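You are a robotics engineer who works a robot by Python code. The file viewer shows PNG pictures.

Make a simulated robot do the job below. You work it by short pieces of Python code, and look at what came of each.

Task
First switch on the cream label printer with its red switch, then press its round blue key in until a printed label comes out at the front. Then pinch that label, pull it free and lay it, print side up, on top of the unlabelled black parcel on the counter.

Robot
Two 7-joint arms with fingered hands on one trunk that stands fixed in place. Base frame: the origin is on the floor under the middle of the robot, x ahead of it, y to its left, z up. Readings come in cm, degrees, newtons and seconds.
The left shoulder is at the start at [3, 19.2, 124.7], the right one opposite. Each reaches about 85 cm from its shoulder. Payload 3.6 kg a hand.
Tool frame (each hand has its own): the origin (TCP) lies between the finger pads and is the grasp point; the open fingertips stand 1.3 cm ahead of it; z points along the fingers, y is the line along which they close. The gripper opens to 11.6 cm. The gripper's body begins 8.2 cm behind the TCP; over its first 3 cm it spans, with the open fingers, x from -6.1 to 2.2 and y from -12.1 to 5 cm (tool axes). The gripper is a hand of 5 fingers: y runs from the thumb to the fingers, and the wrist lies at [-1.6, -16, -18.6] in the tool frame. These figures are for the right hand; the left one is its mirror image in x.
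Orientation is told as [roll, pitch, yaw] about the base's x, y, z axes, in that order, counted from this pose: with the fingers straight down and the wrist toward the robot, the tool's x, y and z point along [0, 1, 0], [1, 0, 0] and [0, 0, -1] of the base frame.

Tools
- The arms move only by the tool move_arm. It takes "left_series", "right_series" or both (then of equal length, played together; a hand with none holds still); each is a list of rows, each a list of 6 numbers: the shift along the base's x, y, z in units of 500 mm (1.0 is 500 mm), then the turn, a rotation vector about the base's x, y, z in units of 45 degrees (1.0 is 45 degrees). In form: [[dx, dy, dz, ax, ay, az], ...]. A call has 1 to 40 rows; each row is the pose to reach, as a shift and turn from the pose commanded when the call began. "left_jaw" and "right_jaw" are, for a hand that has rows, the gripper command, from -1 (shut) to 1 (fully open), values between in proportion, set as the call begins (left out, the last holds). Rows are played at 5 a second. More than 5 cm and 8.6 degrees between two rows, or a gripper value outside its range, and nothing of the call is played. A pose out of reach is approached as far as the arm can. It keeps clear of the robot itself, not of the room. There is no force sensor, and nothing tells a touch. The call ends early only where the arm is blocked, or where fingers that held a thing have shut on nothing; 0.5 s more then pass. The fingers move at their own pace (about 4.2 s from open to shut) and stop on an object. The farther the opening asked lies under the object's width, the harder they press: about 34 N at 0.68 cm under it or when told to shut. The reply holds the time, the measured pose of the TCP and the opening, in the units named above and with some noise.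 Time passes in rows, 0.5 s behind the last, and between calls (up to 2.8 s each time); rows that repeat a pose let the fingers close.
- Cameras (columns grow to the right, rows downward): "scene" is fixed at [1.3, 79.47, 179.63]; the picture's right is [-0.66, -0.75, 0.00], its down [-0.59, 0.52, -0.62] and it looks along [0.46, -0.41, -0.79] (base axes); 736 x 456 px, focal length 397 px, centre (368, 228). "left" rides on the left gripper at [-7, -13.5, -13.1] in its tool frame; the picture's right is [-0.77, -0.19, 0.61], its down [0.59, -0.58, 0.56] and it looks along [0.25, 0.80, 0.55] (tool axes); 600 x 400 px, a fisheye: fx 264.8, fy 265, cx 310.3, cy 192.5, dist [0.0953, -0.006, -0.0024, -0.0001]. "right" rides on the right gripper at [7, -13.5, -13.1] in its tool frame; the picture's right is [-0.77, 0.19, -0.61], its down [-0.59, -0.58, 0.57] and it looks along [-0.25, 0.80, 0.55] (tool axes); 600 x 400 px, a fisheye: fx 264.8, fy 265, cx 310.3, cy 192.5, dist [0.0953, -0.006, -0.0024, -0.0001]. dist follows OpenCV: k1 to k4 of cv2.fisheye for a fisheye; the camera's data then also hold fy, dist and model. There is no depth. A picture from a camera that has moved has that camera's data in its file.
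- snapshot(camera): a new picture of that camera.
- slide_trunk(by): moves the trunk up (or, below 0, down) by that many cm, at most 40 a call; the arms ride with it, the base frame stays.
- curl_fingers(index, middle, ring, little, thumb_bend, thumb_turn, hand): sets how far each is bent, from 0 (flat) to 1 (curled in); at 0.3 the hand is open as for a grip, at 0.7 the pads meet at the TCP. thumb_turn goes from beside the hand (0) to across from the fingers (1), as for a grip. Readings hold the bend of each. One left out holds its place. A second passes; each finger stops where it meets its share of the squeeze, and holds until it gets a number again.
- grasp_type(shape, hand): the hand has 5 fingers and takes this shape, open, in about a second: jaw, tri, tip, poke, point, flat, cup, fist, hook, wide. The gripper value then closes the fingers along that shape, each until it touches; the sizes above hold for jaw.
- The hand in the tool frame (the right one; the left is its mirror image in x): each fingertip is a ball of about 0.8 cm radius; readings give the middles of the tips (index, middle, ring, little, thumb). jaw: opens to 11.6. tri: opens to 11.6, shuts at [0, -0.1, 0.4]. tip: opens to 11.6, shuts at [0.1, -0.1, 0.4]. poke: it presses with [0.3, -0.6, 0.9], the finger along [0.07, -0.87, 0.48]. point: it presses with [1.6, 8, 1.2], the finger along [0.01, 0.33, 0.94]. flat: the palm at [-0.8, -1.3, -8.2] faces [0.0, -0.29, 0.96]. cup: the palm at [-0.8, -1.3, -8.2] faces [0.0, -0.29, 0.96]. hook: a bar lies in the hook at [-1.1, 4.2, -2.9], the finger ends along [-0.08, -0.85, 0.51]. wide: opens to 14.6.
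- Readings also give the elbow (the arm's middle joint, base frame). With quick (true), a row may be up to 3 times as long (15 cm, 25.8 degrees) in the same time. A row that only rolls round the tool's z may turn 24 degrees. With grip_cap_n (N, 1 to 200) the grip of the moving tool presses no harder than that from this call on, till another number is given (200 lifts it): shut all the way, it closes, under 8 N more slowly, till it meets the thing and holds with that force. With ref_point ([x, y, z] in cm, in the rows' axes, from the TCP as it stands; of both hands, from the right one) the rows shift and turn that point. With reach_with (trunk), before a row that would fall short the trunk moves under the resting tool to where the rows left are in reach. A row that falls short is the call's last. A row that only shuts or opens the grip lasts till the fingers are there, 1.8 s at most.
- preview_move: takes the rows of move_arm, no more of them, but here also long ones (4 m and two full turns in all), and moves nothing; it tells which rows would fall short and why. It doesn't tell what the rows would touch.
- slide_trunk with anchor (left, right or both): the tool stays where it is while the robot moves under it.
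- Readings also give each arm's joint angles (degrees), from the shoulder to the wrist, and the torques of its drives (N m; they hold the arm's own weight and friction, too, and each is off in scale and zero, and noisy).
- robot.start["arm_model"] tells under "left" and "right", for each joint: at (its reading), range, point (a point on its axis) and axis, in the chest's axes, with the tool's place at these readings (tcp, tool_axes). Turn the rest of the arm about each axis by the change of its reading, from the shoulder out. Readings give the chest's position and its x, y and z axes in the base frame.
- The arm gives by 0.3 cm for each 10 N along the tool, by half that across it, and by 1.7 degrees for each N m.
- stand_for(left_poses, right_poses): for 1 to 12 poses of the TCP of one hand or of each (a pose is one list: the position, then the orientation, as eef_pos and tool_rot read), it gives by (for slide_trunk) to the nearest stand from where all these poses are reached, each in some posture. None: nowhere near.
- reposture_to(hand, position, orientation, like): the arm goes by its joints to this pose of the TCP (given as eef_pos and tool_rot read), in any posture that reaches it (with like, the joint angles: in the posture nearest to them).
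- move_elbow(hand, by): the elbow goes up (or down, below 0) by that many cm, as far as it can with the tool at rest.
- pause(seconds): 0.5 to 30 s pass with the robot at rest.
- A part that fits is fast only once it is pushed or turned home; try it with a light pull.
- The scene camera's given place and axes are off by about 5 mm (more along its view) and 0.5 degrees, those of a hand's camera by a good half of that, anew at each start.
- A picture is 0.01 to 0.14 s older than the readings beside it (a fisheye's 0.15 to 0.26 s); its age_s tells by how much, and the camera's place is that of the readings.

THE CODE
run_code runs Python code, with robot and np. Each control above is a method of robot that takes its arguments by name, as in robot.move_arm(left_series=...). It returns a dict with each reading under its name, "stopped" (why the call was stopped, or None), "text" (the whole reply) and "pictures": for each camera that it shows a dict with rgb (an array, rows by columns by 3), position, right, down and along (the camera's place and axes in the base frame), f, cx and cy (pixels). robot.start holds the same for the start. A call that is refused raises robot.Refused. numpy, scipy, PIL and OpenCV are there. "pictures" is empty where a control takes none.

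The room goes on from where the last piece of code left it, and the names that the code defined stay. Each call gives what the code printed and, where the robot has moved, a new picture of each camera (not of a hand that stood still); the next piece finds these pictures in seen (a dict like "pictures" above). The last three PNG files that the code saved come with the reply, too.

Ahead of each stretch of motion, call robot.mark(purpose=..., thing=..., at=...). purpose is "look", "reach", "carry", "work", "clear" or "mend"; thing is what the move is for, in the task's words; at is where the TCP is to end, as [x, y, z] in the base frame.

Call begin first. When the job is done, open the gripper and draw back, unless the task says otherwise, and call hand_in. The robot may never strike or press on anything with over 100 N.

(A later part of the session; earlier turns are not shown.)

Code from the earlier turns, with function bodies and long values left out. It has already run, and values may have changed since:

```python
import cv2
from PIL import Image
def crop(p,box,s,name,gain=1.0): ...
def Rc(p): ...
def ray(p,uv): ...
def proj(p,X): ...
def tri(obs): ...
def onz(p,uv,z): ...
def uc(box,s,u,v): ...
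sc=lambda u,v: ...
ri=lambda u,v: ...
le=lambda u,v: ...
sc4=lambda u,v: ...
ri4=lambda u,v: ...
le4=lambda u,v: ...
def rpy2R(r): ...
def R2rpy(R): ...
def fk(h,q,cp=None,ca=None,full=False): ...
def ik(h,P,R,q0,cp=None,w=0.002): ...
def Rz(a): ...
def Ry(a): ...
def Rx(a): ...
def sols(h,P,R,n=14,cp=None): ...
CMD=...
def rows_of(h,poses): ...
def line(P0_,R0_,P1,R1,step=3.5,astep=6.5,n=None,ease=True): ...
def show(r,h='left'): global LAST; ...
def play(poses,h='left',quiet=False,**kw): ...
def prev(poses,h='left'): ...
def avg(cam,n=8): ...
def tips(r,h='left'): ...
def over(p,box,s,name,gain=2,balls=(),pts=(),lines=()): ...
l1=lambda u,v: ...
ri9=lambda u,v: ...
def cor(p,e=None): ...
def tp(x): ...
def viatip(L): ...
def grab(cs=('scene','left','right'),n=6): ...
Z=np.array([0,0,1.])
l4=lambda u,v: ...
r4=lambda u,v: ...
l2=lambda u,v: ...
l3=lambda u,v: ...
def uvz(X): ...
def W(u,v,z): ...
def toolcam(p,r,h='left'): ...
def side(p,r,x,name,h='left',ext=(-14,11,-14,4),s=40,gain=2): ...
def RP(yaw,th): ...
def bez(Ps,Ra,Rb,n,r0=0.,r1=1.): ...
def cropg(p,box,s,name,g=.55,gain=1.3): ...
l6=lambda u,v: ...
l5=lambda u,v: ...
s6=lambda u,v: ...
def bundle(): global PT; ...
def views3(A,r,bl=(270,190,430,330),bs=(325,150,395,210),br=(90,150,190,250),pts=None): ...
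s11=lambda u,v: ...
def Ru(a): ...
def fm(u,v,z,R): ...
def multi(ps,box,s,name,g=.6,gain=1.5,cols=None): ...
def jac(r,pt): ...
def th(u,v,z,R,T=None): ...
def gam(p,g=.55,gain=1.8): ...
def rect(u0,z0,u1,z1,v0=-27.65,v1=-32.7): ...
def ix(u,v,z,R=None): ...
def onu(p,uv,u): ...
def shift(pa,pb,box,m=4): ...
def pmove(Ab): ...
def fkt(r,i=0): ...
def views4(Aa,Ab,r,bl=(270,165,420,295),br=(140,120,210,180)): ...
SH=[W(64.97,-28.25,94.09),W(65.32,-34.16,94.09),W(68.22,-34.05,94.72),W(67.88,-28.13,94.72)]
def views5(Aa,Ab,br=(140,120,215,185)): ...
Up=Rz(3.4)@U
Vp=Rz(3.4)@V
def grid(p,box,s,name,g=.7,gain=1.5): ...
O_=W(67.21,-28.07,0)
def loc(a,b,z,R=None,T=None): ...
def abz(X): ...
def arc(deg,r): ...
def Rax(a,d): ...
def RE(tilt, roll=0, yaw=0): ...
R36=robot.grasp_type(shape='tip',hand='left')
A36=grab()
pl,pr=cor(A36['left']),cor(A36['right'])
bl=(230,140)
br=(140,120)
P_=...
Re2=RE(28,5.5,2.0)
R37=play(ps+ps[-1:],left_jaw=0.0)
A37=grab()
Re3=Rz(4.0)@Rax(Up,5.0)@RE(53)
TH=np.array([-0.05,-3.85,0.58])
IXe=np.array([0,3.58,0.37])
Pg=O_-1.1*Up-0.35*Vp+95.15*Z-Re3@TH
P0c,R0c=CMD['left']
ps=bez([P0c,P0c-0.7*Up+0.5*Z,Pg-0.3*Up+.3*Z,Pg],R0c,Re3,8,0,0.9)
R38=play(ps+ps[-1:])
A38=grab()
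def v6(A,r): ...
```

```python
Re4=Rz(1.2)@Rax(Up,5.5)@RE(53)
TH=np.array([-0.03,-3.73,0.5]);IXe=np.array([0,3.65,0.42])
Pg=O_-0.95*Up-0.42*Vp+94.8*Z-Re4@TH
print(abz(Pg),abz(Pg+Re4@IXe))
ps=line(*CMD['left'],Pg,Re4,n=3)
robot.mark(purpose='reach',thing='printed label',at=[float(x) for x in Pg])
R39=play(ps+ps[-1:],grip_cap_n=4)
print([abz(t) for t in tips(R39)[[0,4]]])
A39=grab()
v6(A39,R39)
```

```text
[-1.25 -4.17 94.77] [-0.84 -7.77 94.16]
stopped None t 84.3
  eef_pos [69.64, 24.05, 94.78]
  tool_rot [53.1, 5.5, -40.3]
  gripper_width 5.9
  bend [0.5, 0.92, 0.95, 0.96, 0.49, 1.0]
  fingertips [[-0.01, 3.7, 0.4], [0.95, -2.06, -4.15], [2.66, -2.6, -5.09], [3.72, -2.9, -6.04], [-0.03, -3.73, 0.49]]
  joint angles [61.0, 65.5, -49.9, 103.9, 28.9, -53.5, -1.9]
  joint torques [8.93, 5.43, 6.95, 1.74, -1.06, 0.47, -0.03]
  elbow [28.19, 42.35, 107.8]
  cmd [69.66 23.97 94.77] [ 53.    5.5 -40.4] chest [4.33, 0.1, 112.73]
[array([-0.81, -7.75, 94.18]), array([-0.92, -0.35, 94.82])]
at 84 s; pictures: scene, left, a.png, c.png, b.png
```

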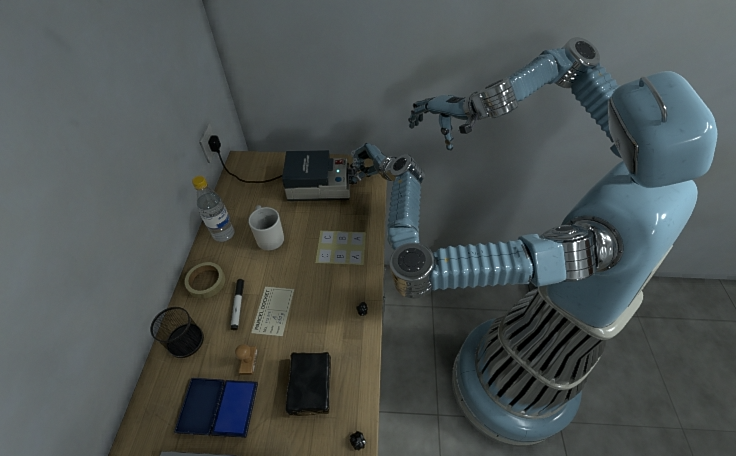

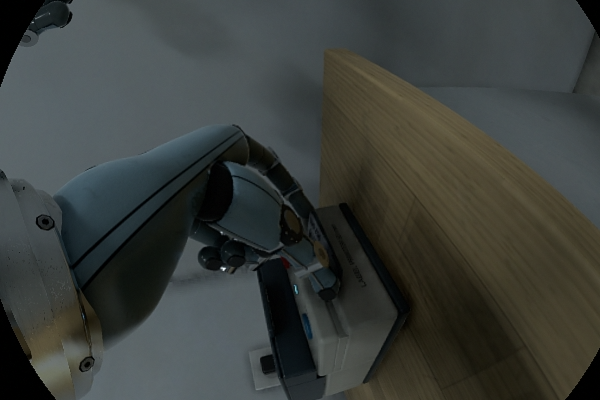

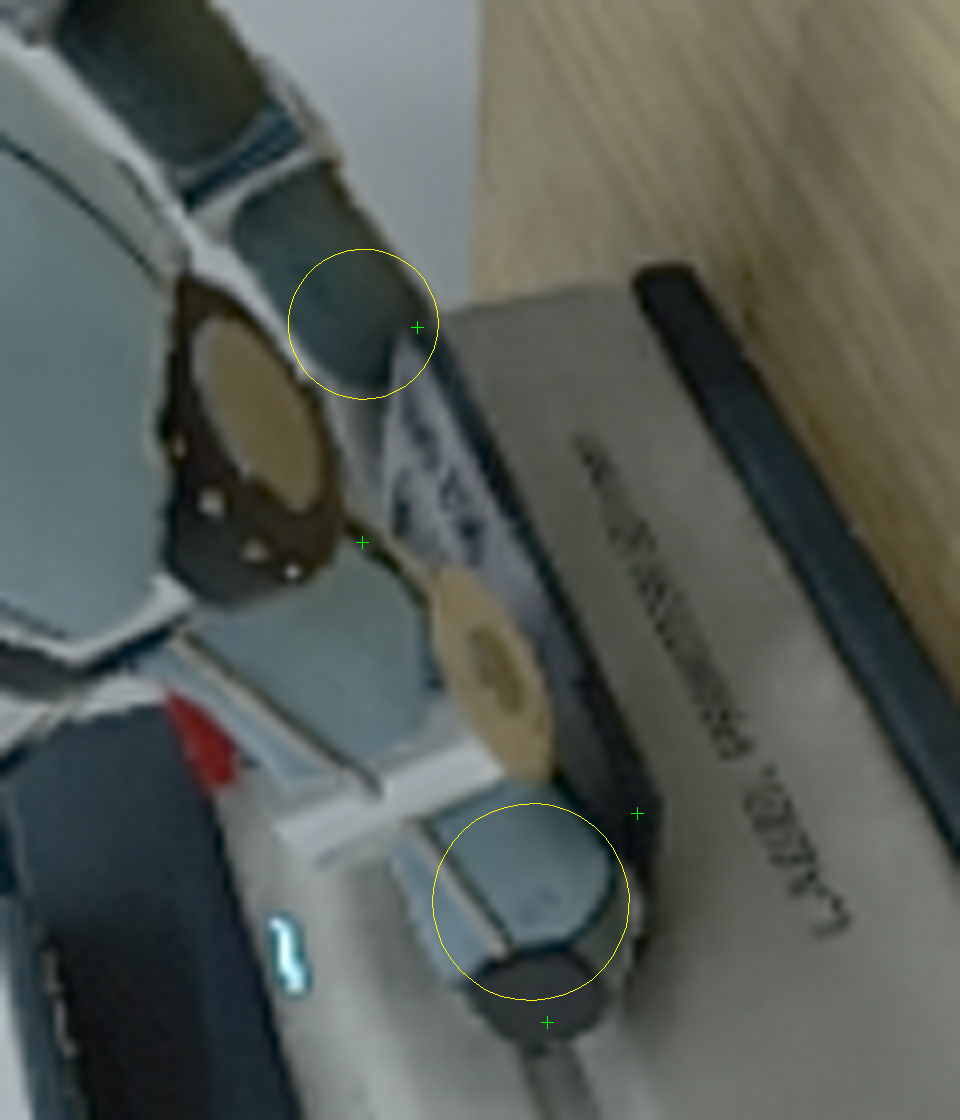

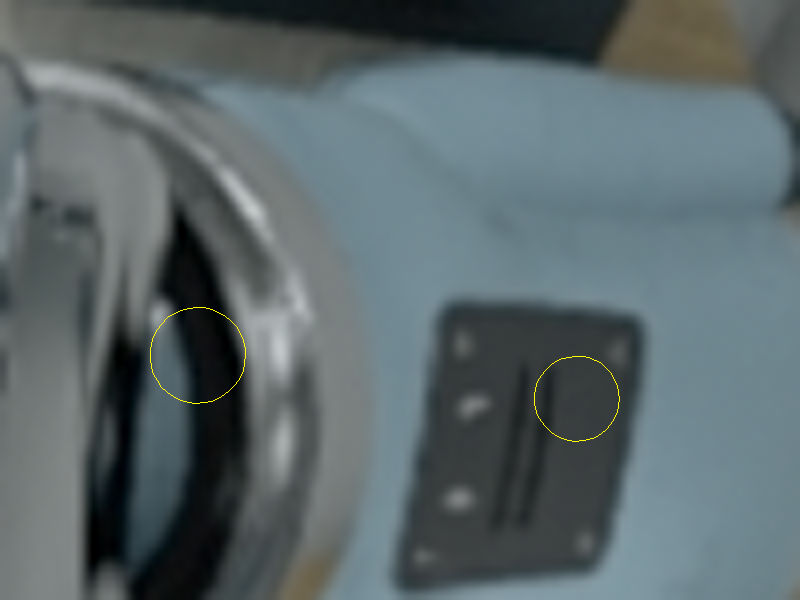

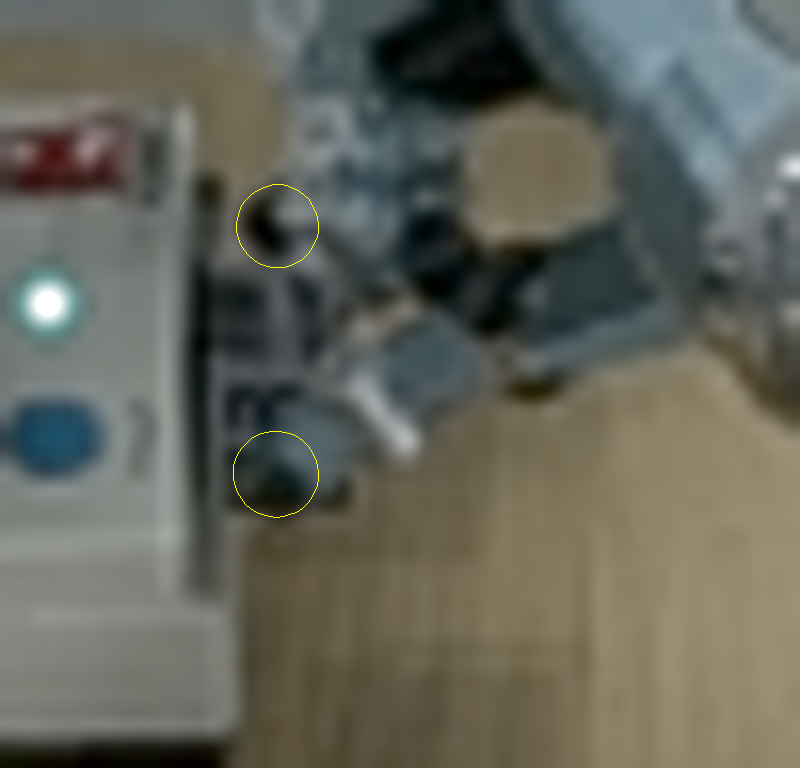

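```python
Pg2=Pg-0.08*Z-0.03*Up
robot.mark(purpose='reach',thing='printed label',at=[float(x) for x in Pg2])
R40=play([(Pg2,Re4)]*4,left_jaw=-0.3,grip_cap_n=5)
print([abz(t) for t in tips(R40)[[0,4]]]); print(R40['text'][:600])
A40=grab()
v6(A40,R40)
multi([A39['left'],A40['left']],(280,190,370,310),8,'c.png',g=.5,gain=2.2)
```

```text
stopped None t 86.3
  eef_pos [69.63, 24.1, 94.77]
  tool_rot [53.1, 5.6, -40.2]
  gripper_width 4.44
  bend [0.56, 0.94, 1.0, 1.0, 0.53, 1.0]
  fingertips [[-0.02, 2.72, 0.52], [0.95, -1.95, -4.43], [2.57, -2.75, -6.19], [3.76, -2.68, -6.96], [0.02, -3.4, 0.5]]
  joint angles [61.0, 65.5, -49.9, 103.8, 29.0, -53.6, -2.0]
  joint torques [8.79, 4.53, 6.47, 1.88, -0.69, 0.64, 0.08]
  elbow [28.19, 42.35, 107.8]
  cmd [69.64 23.95 94.69] [ 53.    5.5 -40.4] chest [4.31, 0.11, 112.73]
[array([-0.71, -6.73, 94.18]), array([-0.85, -0.64, 94.82])]
clock: 86.3
left_eef_pos: [69.63, 24.1, 94.77]
left_tool_rot: [53.1, 5.6, -40.2]
left_gripper_width: 4.44
left_shape: tip
left_bend: [0.56, 0.94, 1.0, 1.0, 0.53, 1.0]
left_fingertips: [[-0.02, 2.72, 0.52], [0.95, -1.95, -4.43], [2.57, -2.75, -6.19], [3.76, -2.68, -6.96], [0.02, -3.4, 0.5]]
left_joint angles: [61.0, 65.5, -49.9, 103.8, 29.0, -53.6, -2.0]
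left_joint torques: [8.79, 4.53, 6.47, 1.88, -0.69, 0.64, 0.08]
left_elbow: [28.19, 42.35, 107.8]
right_eef_pos: [55.36, 7.29, 108.81]
right_tool_rot: [0.0, 0.0, 0.1]
right_gripper_width: 11.59
right_shape: jaw
right_bend: [0.3, 0.3, 0.3, 0.3,
at 86 s; pictures: scene, left, a.png, b.png, c.png
```

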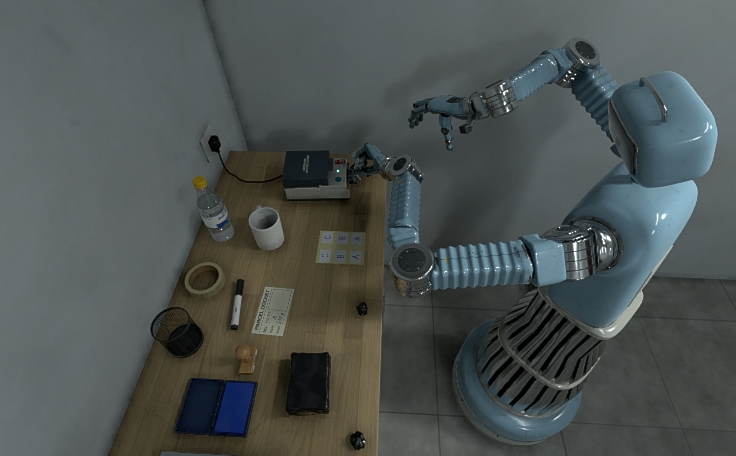

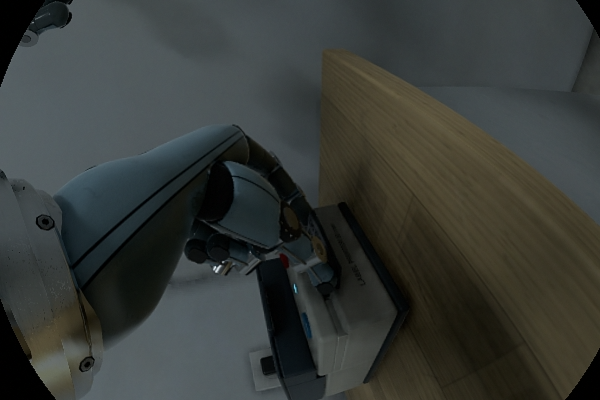

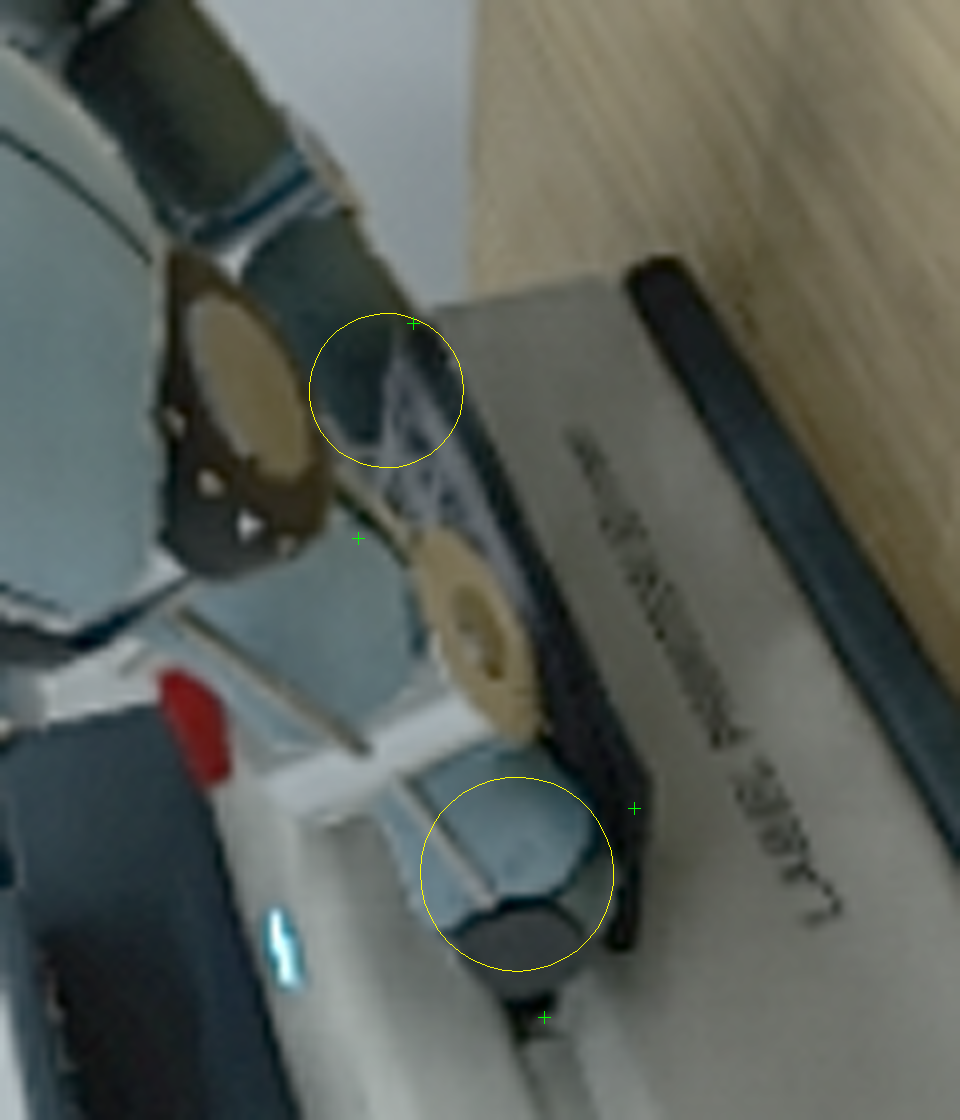

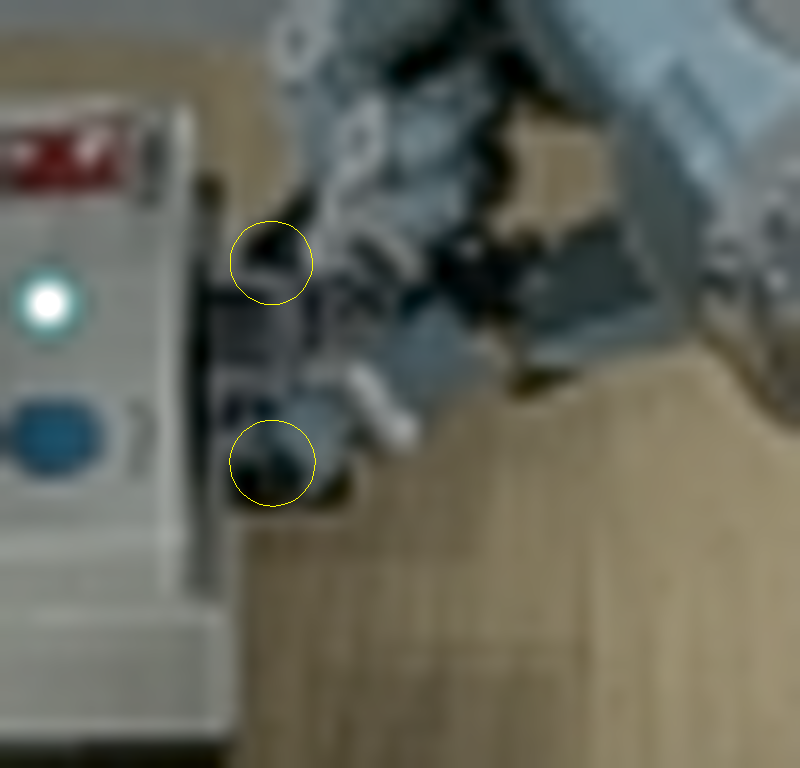

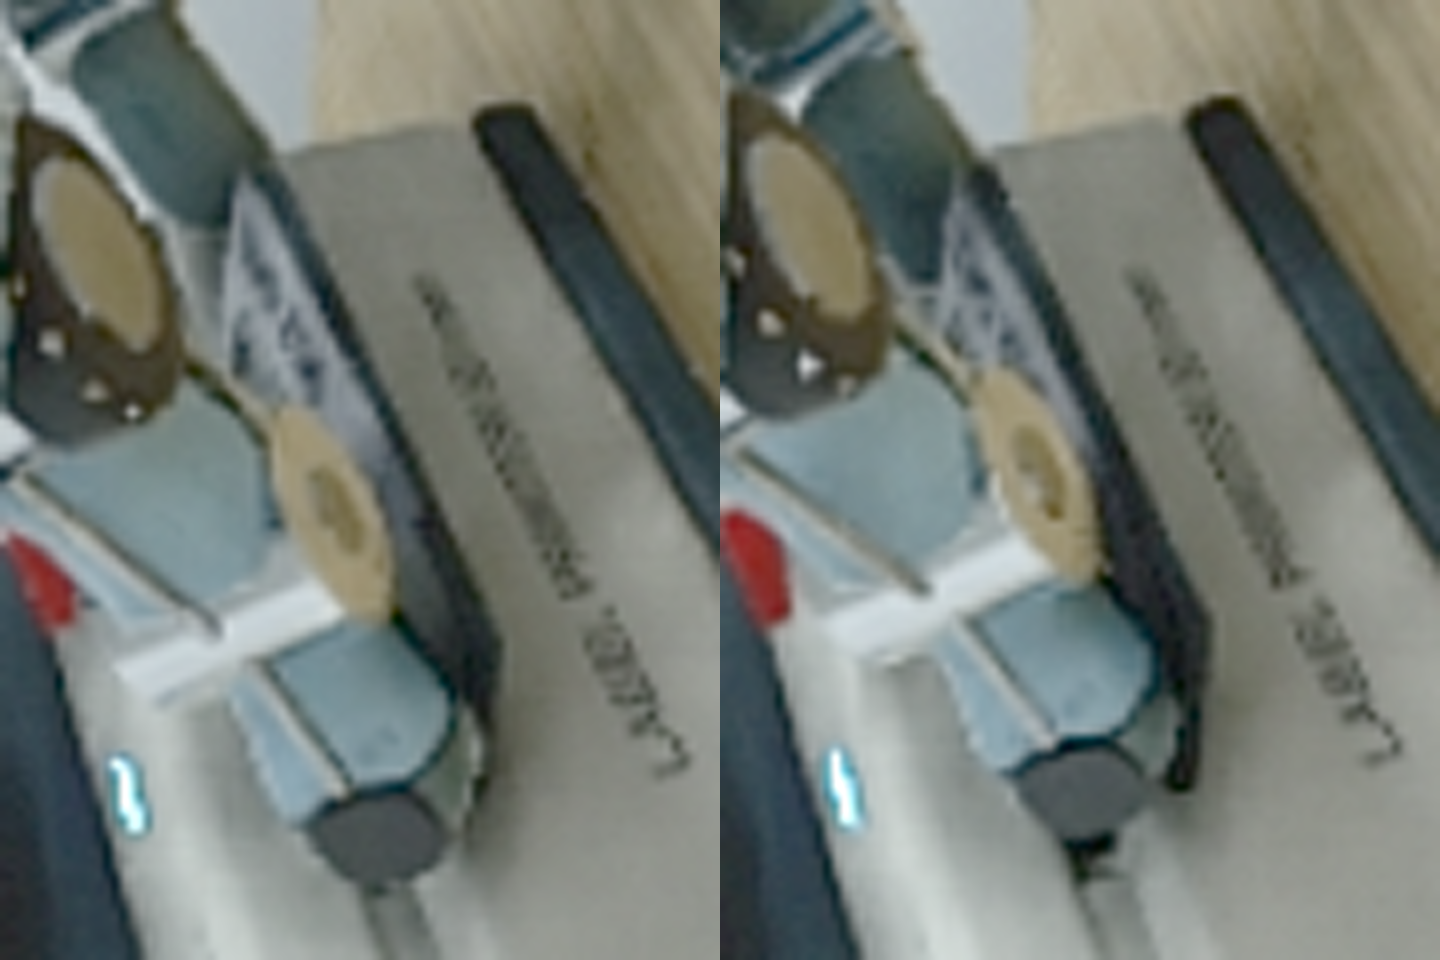

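```python
B40=grab(('left','scene'),16)
multi([A39['left'],B40['left']],(305,235,360,305),13,'a.png',g=.7,gain=5.5)
multi([A36['scene'],A39['scene'],B40['scene']],(340,160,368,190),18,'b.png',g=.6,gain=2.2)
print(fkt(R39,0),fkt(R39,4),fkt(R40,0),fkt(R40,4))
```

```text
[ 66.87 -35.88  94.32] [ 66.32 -28.5   94.96] [ 66.94 -34.81  94.29] [ 66.43 -28.74  94.93]
at 86 s; pictures: a.png, b.png
```

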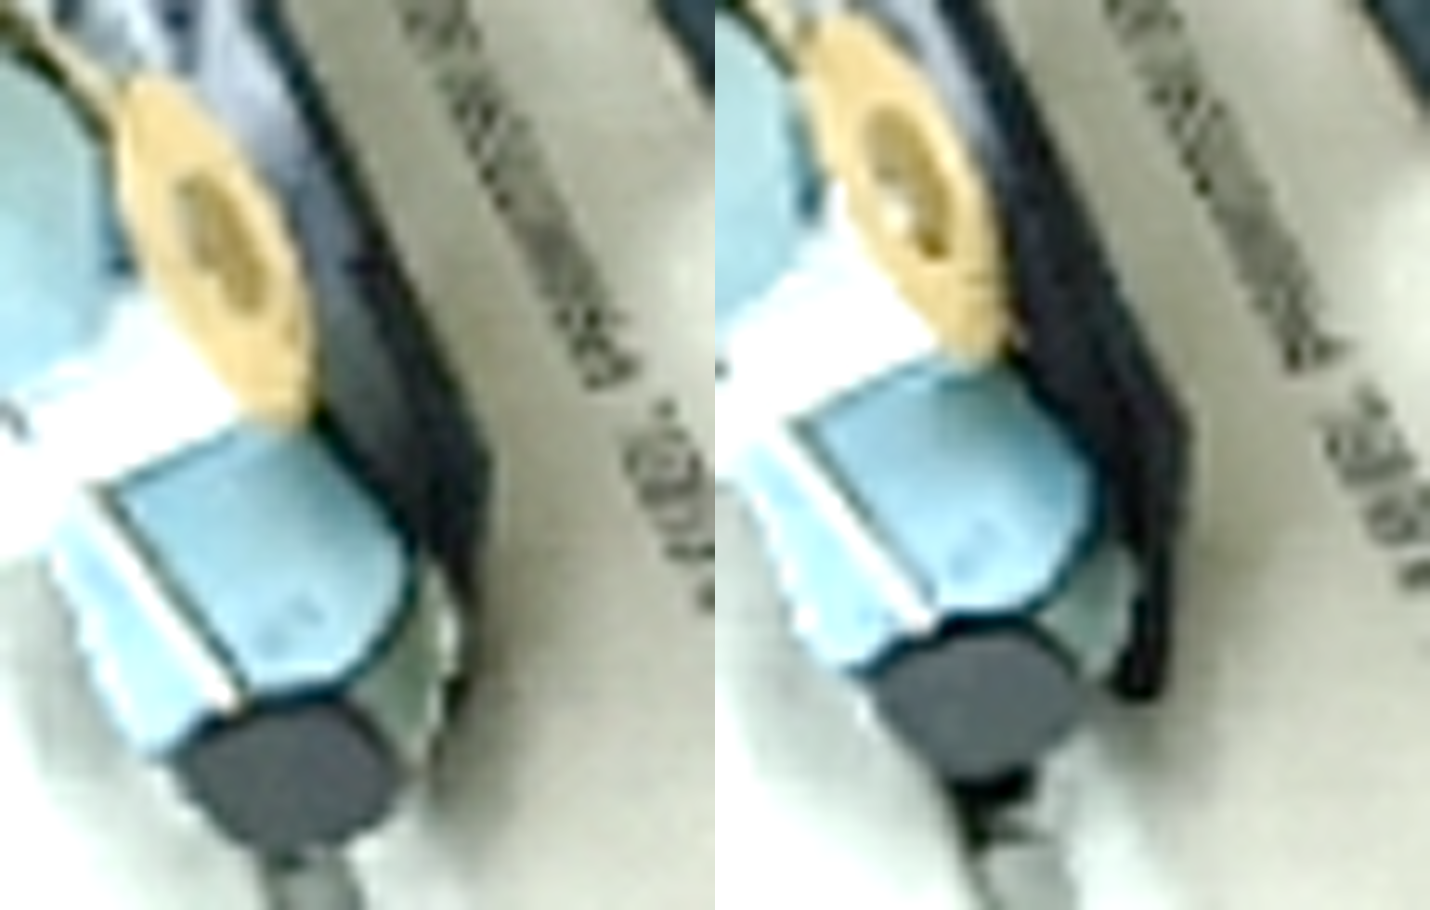

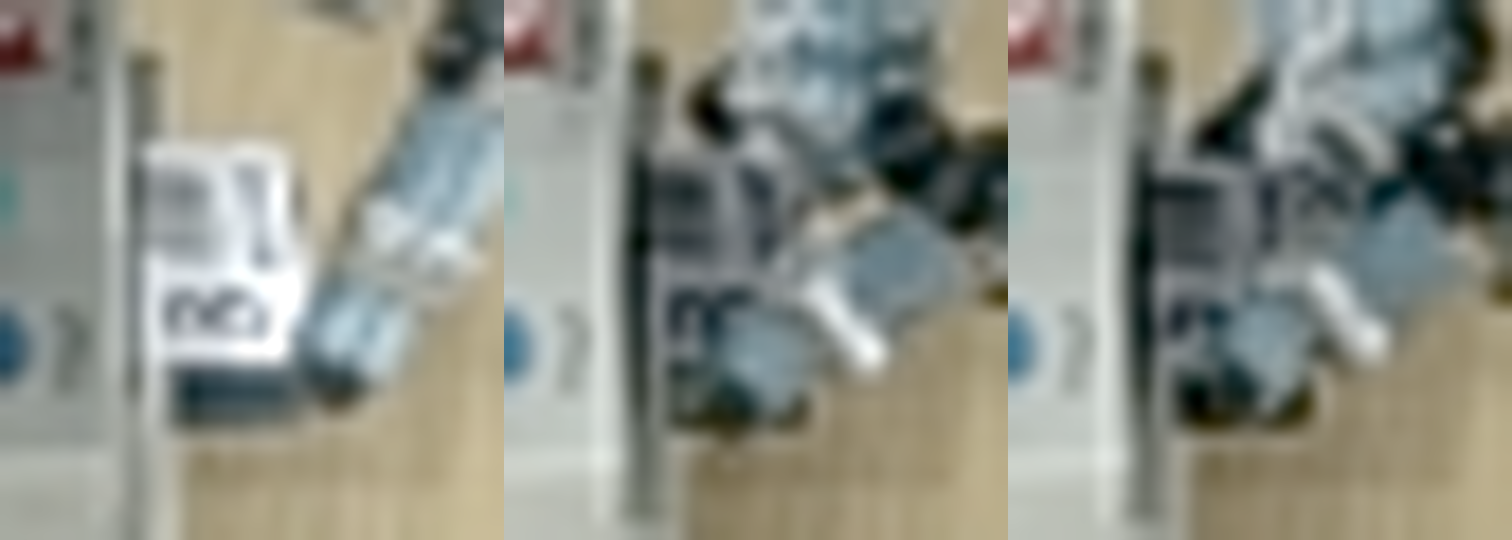

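```python
P1=Pg2-1.15*Up-0.1*Vp+0.06*Z
robot.mark(purpose='work',thing='printed label',at=[float(x) for x in P1])
ps=line(Pg2,Re4,P1,Re4,n=5)
R41=play(ps+ps[-1:])
print([abz(t) for t in tips(R41)[[0,4]]])
A41=grab(n=10);pmove(A41)
v6(A41,R41)
multi([B40['left'],A41['left']],(270,190,370,320),7,'c.png',g=.55,gain=3)
multi([A36['scene'],B40['scene'],A41['scene']],(340,160,368,190),18,'b.png',g=.6,gain=2.2)
```

```text
stopped None t 88.0
  eef_pos [69.05, 23.04, 94.77]
  tool_rot [53.1, 5.4, -40.3]
  gripper_width 4.06
  bend [0.57, 0.94, 1.0, 1.0, 0.54, 1.0]
  fingertips [[0.04, 2.52, 0.49], [0.98, -1.9, -4.53], [2.63, -2.59, -6.14], [3.8, -2.75, -6.72], [-0.02, -2.96, 0.49]]
  joint angles [60.8, 65.0, -49.7, 105.9, 27.8, -55.6, -0.7]
  joint torques [8.28, 4.5, 6.1, 2.33, -0.21, 0.31, 0.1]
  elbow [28.19, 42.28, 107.71]
  cmd [68.95 23.02 94.75] [ 53.    5.5 -40.4] chest [4.34, 0.11, 112.73]
[array([-1.88, -6.81, 94.27]), array([-2.04, -1.35, 94.74])]
[ 70.64 -30.02  96.5 ] [-0.01 -1.07  0.  ] 0.91
[ 79.98 -30.49  99.3 ] [-0.03 -0.27  0.  ] 0.83
[ 85.24 -26.55  91.  ] [-0.37 -0.07  0.  ] 0.92
[ 69.75 -24.98  91.  ] [-0.44 -1.04  0.  ] 0.92
at 88 s; pictures: scene, left, a.png, c.png, b.png
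```

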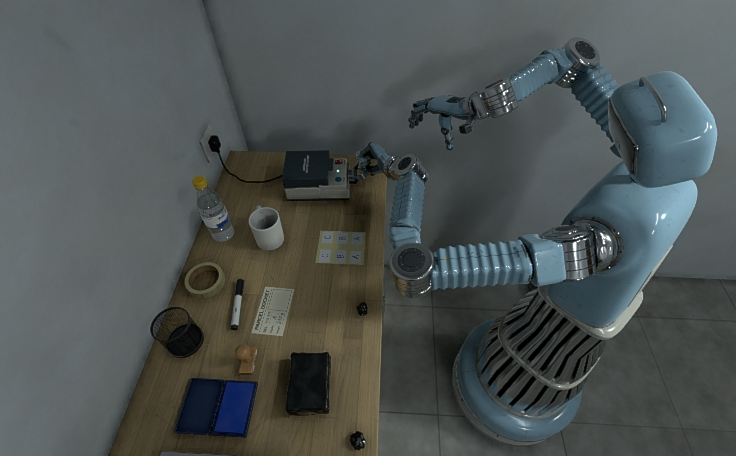

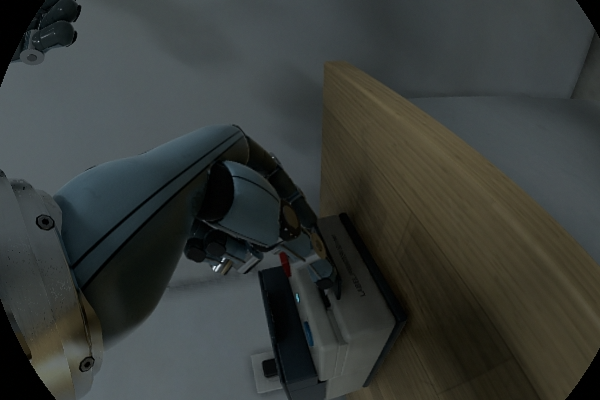

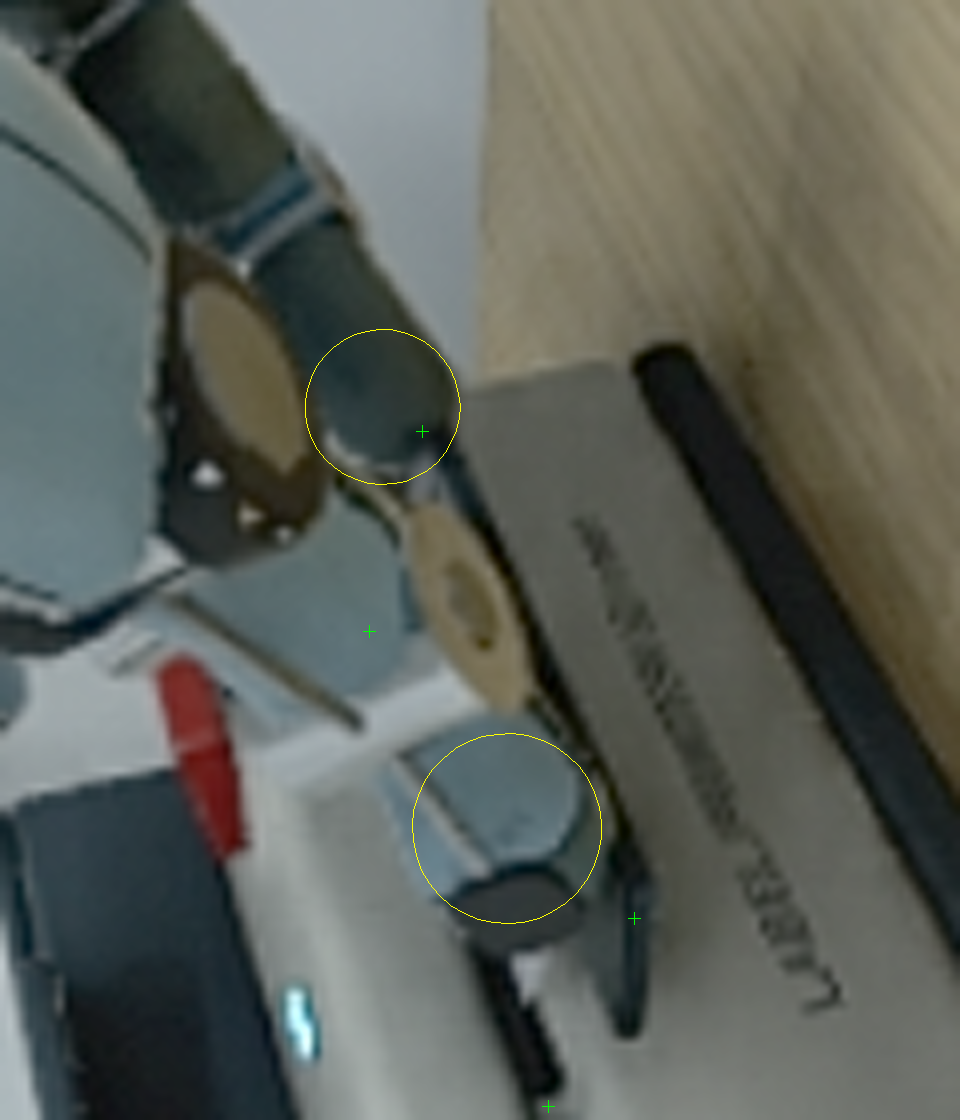

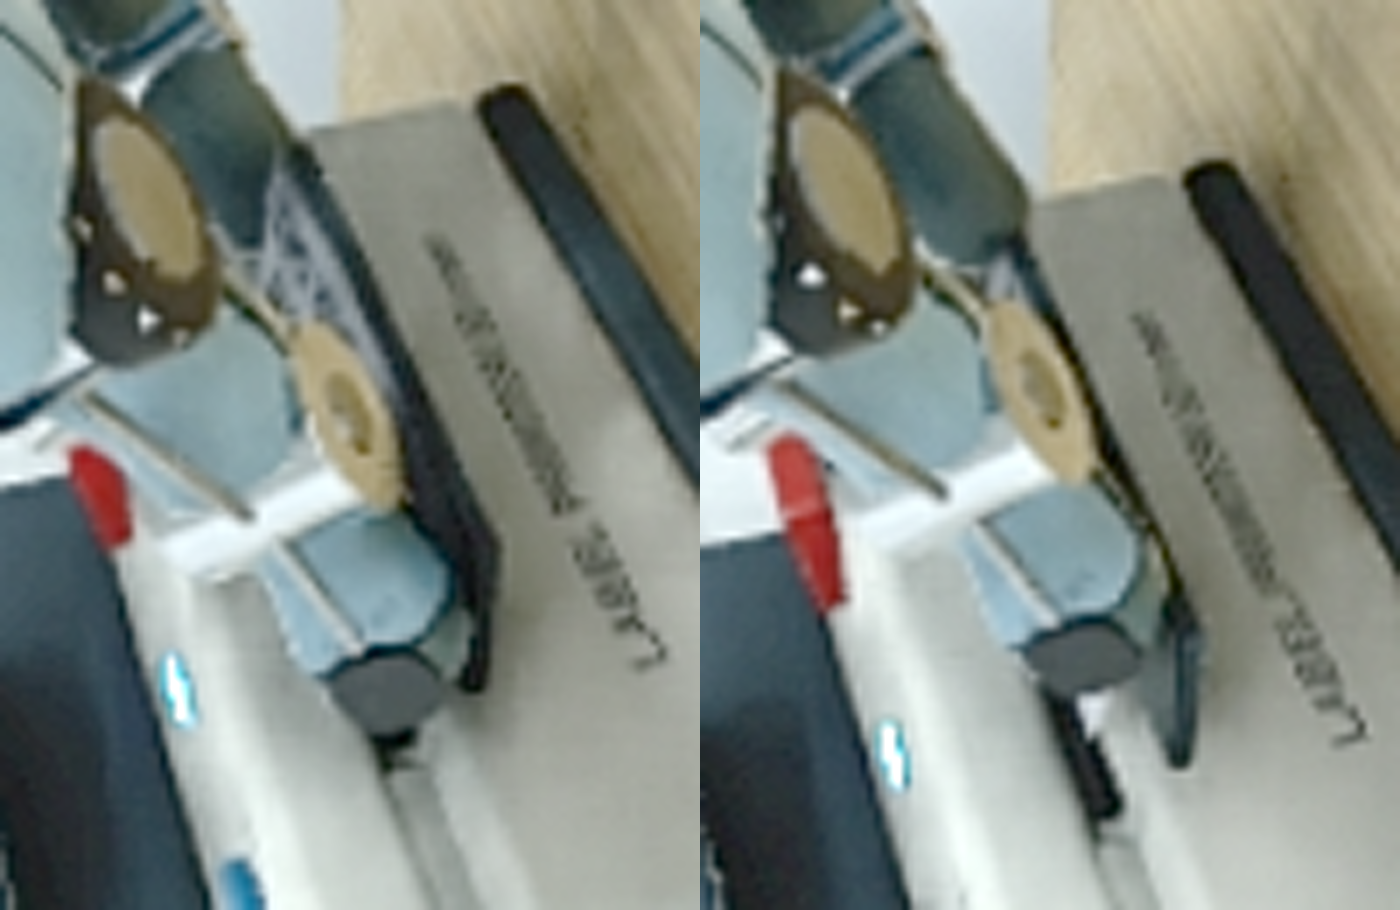

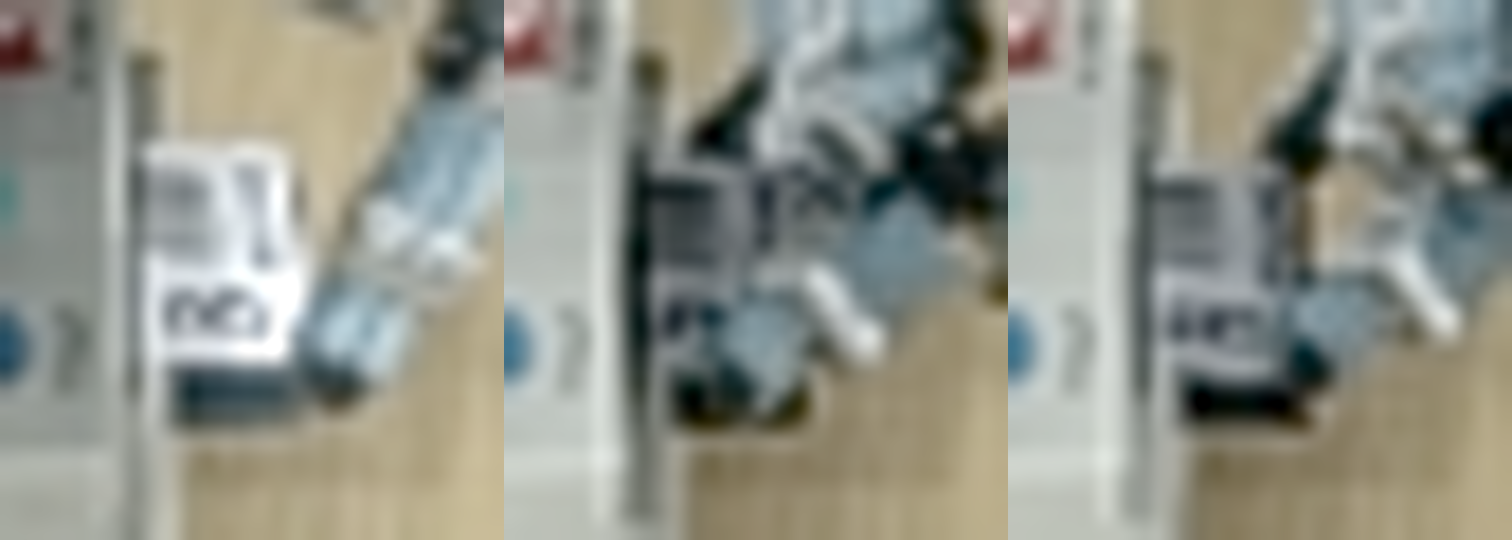

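```python
ks=[k for k in range(4,42) if f'A{k}' in globals()]
ims=[]
for k in ks:
    A=globals()[f'A{k}']
    if 'scene' in A:
        im=cv2.resize((255*np.clip(1.8*A['scene']['rgb'][160:192,338:368]/255.,0,1)**.6).astype(np.uint8),None,fx=7,fy=7,interpolation=cv2.INTER_CUBIC)
        cv2.putText(im,str(k),(4,20),0,.7,(255,0,0),2);ims.append(im)
while len(ims)%8: ims.append(ims[0]*0)
Image.fromarray(np.vstack([np.hstack(ims[i:i+8]) for i in range(0,len(ims),8)])).save('a.png')
ims=[]
for k in ks[:24]:
    A=globals()[f'A{k}']
    if 'left' in A:
        c=proj(cor(A['left']) if 'cam' in A['left'] else A['left'],O_-1*Up-2.5*Vp+94.2*Z).round().astype(int);c=np.clip(c,[60,60],[540,340])
        im=cv2.resize((255*np.clip(2*A['left']['rgb'][c[1]-55:c[1]+55,c[0]-55:c[0]+55]/255.,0,1)**.6).astype(np.uint8),None,fx=2.7,fy=2.7,interpolation=cv2.INTER_CUBIC)
        cv2.putText(im,str(k),(4,20),0,.7,(255,0,0),2);ims.append(im)
while len(ims)%6: ims.append(ims[0]*0)
Image.fromarray(np.vstack([np.hstack(ims[i:i+6]) for i in range(0,len(ims),6)])).save('b.png')
```

```text
at 88 s; pictures: a.png, b.png
```

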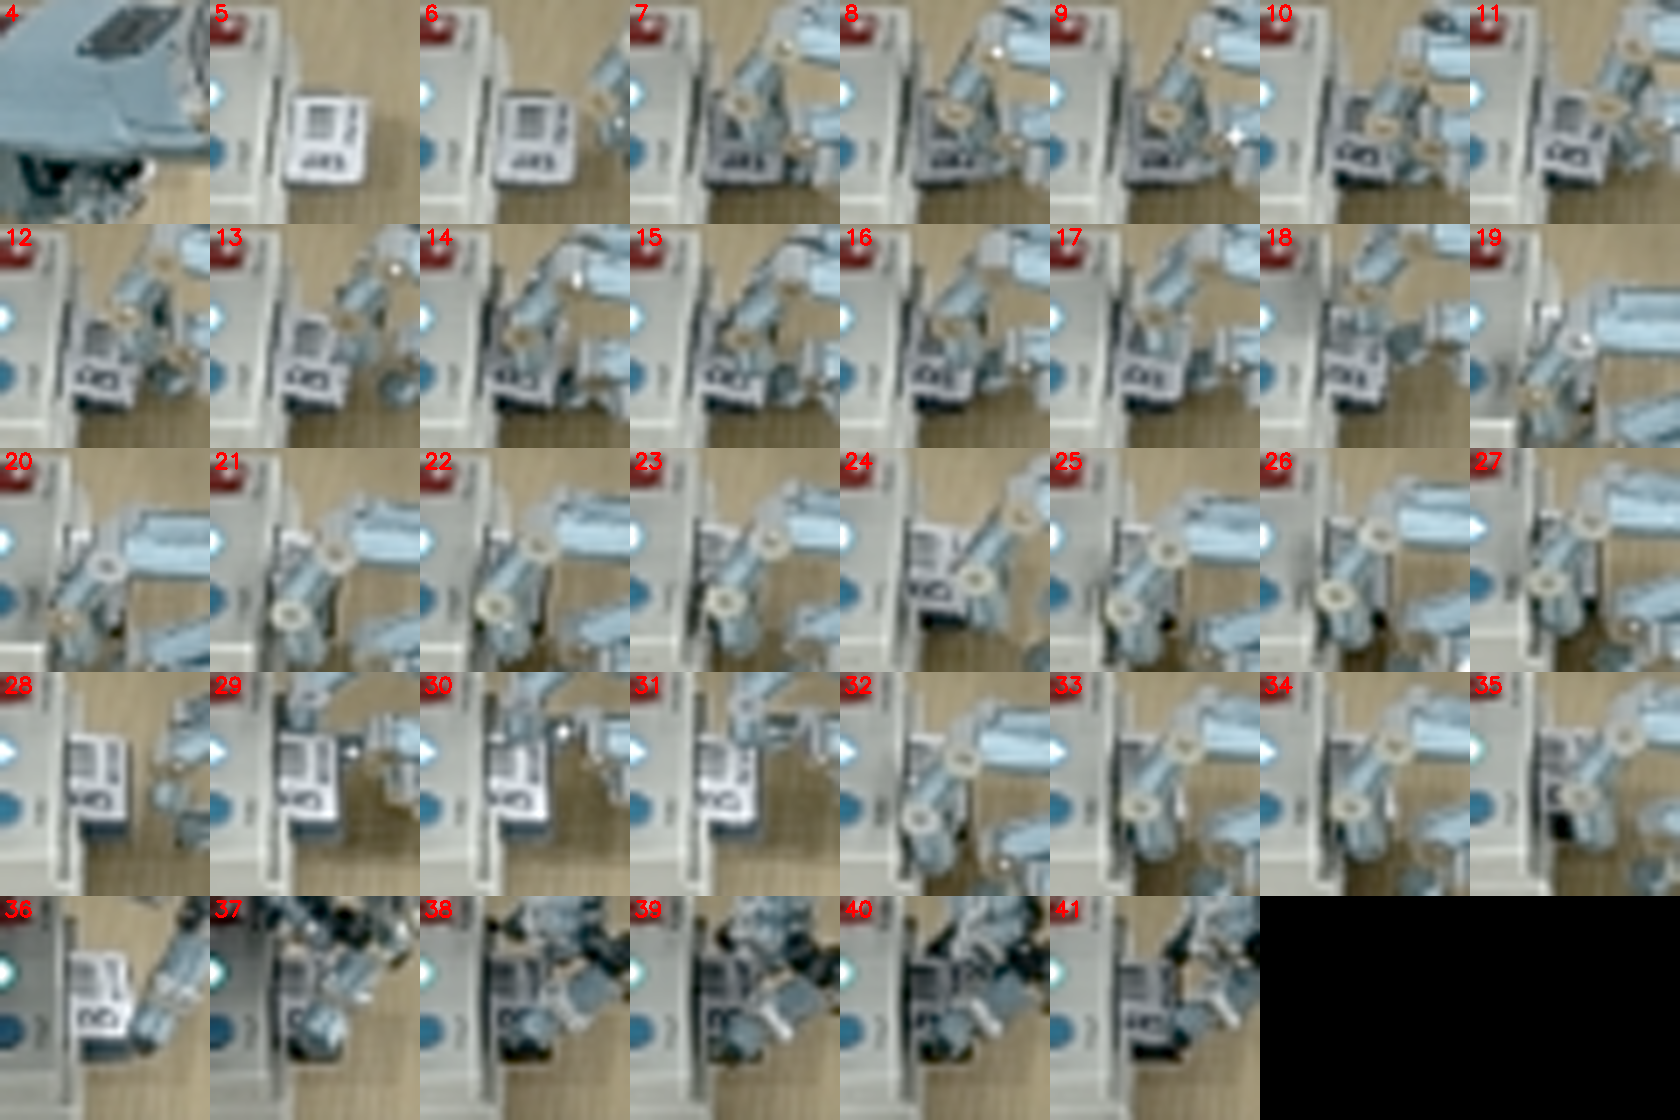

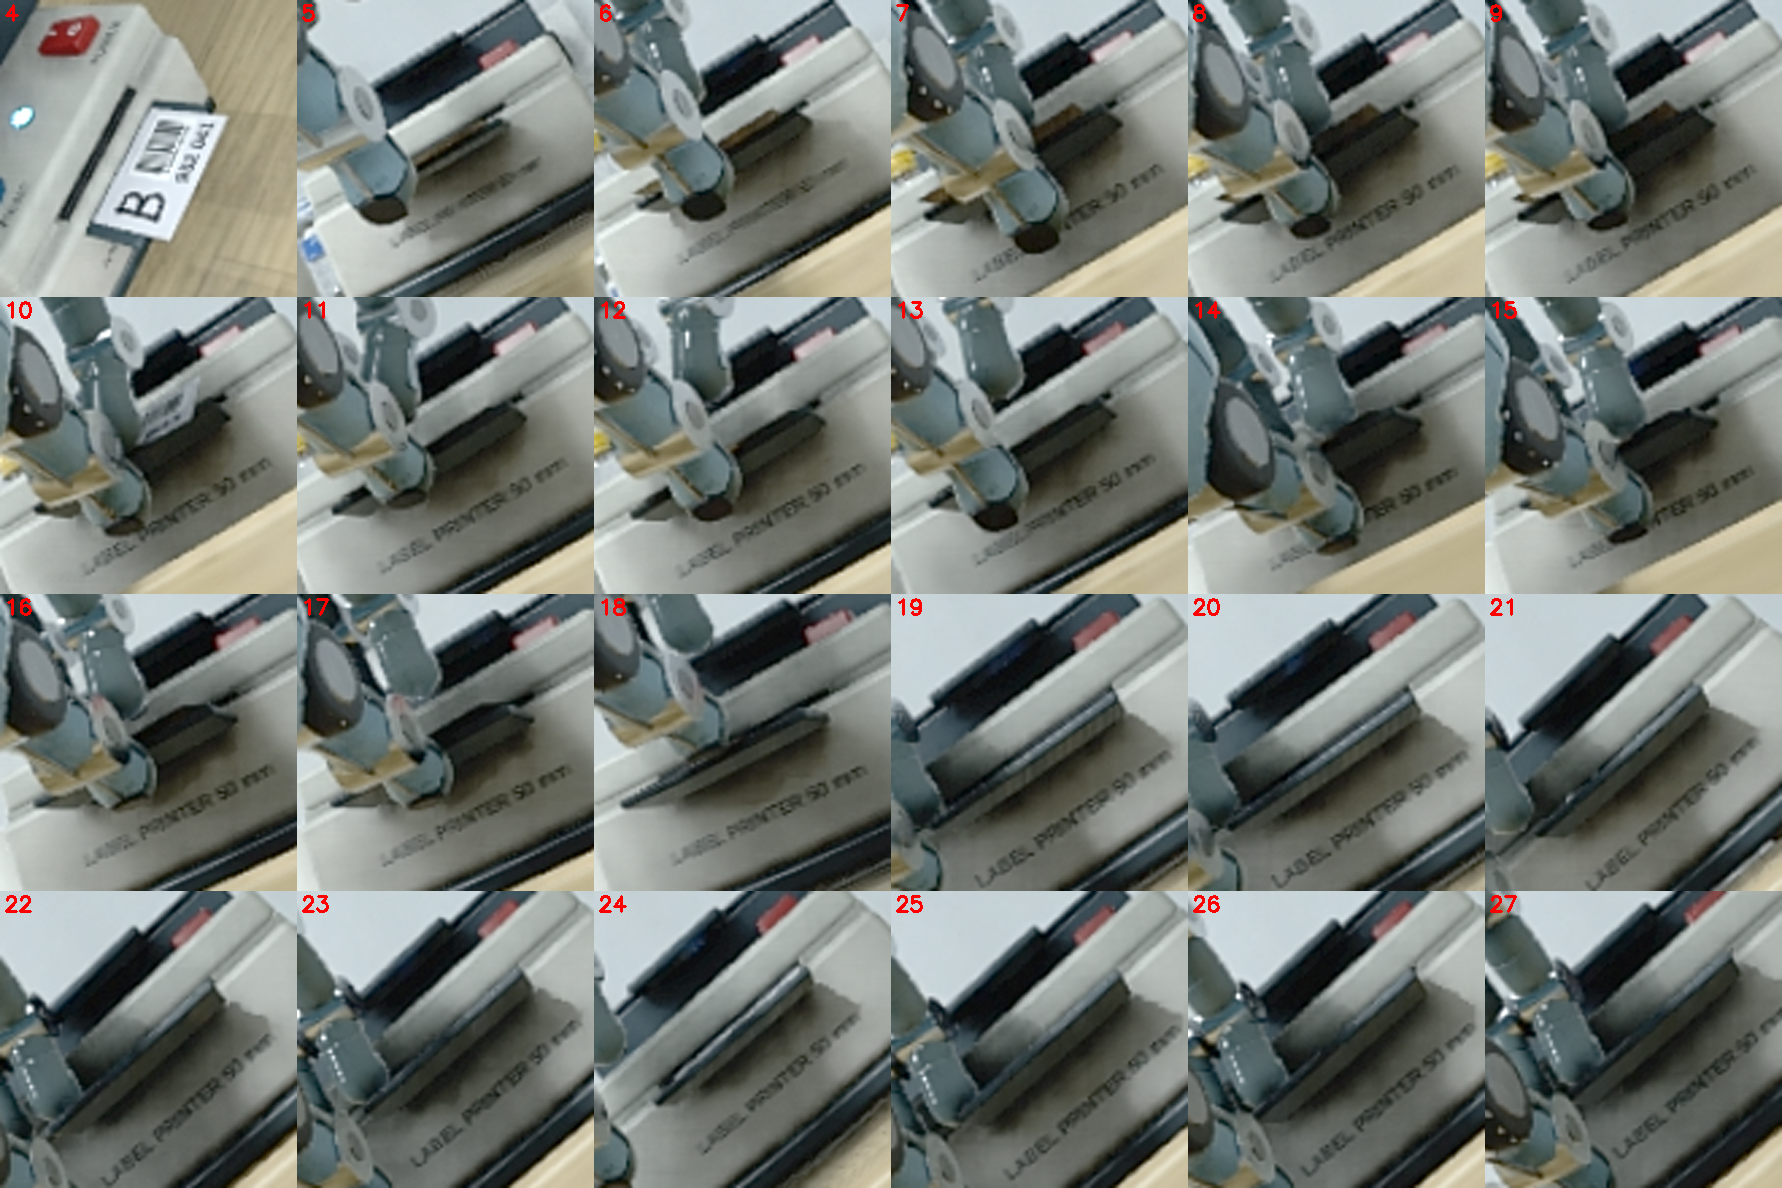

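```python
def jac(r,T):
    q=np.array(r['left_joint angles']);J=[]
    for i in range(7):
        d=np.zeros(7);d[i]=.1
        p1,T1=fk('left',q+d,r['chest position']);p0,T0=fk('left',q-d,r['chest position'])
        J.append(((p1+T1@T)-(p0+T0@T))/np.radians(.2)/100)
    return np.array(J)@np.array([Up,Vp,Z]).T
J=jac(R39,TH);print(J)
for r in [R38,R39,R40,R41]:
    dt=np.array(r['left_joint torques'])-np.array(R38['left_joint torques'])
    w=np.array([.4,.4,.5,.5,1,1,1])
    print(dt, np.linalg.lstsq(-J*w[:,None],dt*w,rcond=None)[0])
pl,pr=cor(A37['left']),cor(A37['right'])
Pt=np.array(R37['left_eef_pos']);Rt=rpy2R(R37['left_tool_rot'])
for nm,a,b in [('IPdisc',(415,595),(372,478)),('MCPdisc',(183,330),(490,455)),('nail',(462,915),(198,408)),('IPfar',(205,755),(335,322))]:
    X,e=tri([(pl,uc((270,180),8,*a)),(pr,uc((125,100),10,*b))]);print(nm,(X-Pt)@Rt,e)
multi([A36['right'],A37['right']],(115,105,205,165),9,'a.png',g=.8,gain=1.5)
```

```text
[[-0.03 -0.24  0.59]
 [ 0.4   0.39  0.2 ]
 [ 0.06 -0.07  0.44]
 [-0.39 -0.16  0.06]
 [-0.13 -0.   -0.17]
 [-0.09 -0.2   0.07]
 [-0.04 -0.01 -0.04]]
[0. 0. 0. 0. 0. 0. 0.] [0. 0. 0.]
[-1.05 -0.33 -0.7   0.42  0.37  0.03  0.01] [ 1.15 -0.41  1.33]
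[-1.19 -1.23 -1.18  0.56  0.74  0.2   0.12] [1.62 0.77 2.53]
[-1.7  -1.26 -1.55  1.01  1.22 -0.13  0.14] [ 4.24 -1.99  2.66]
IPdisc [-1.18 -3.2  -1.48] [ 0.08 -0.09 -0.11 -0.23]
MCPdisc [-1.77 -3.24 -4.88] [ 0.03 -0.03 -0.03 -0.08]
nail [-0.02 -4.85  0.07] [-0.08  0.15  0.23  0.28]
IPfar [ 0.66 -3.8  -1.94] [ 0.   -0.01 -0.01 -0.01]
at 88 s; pictures: a.png
```

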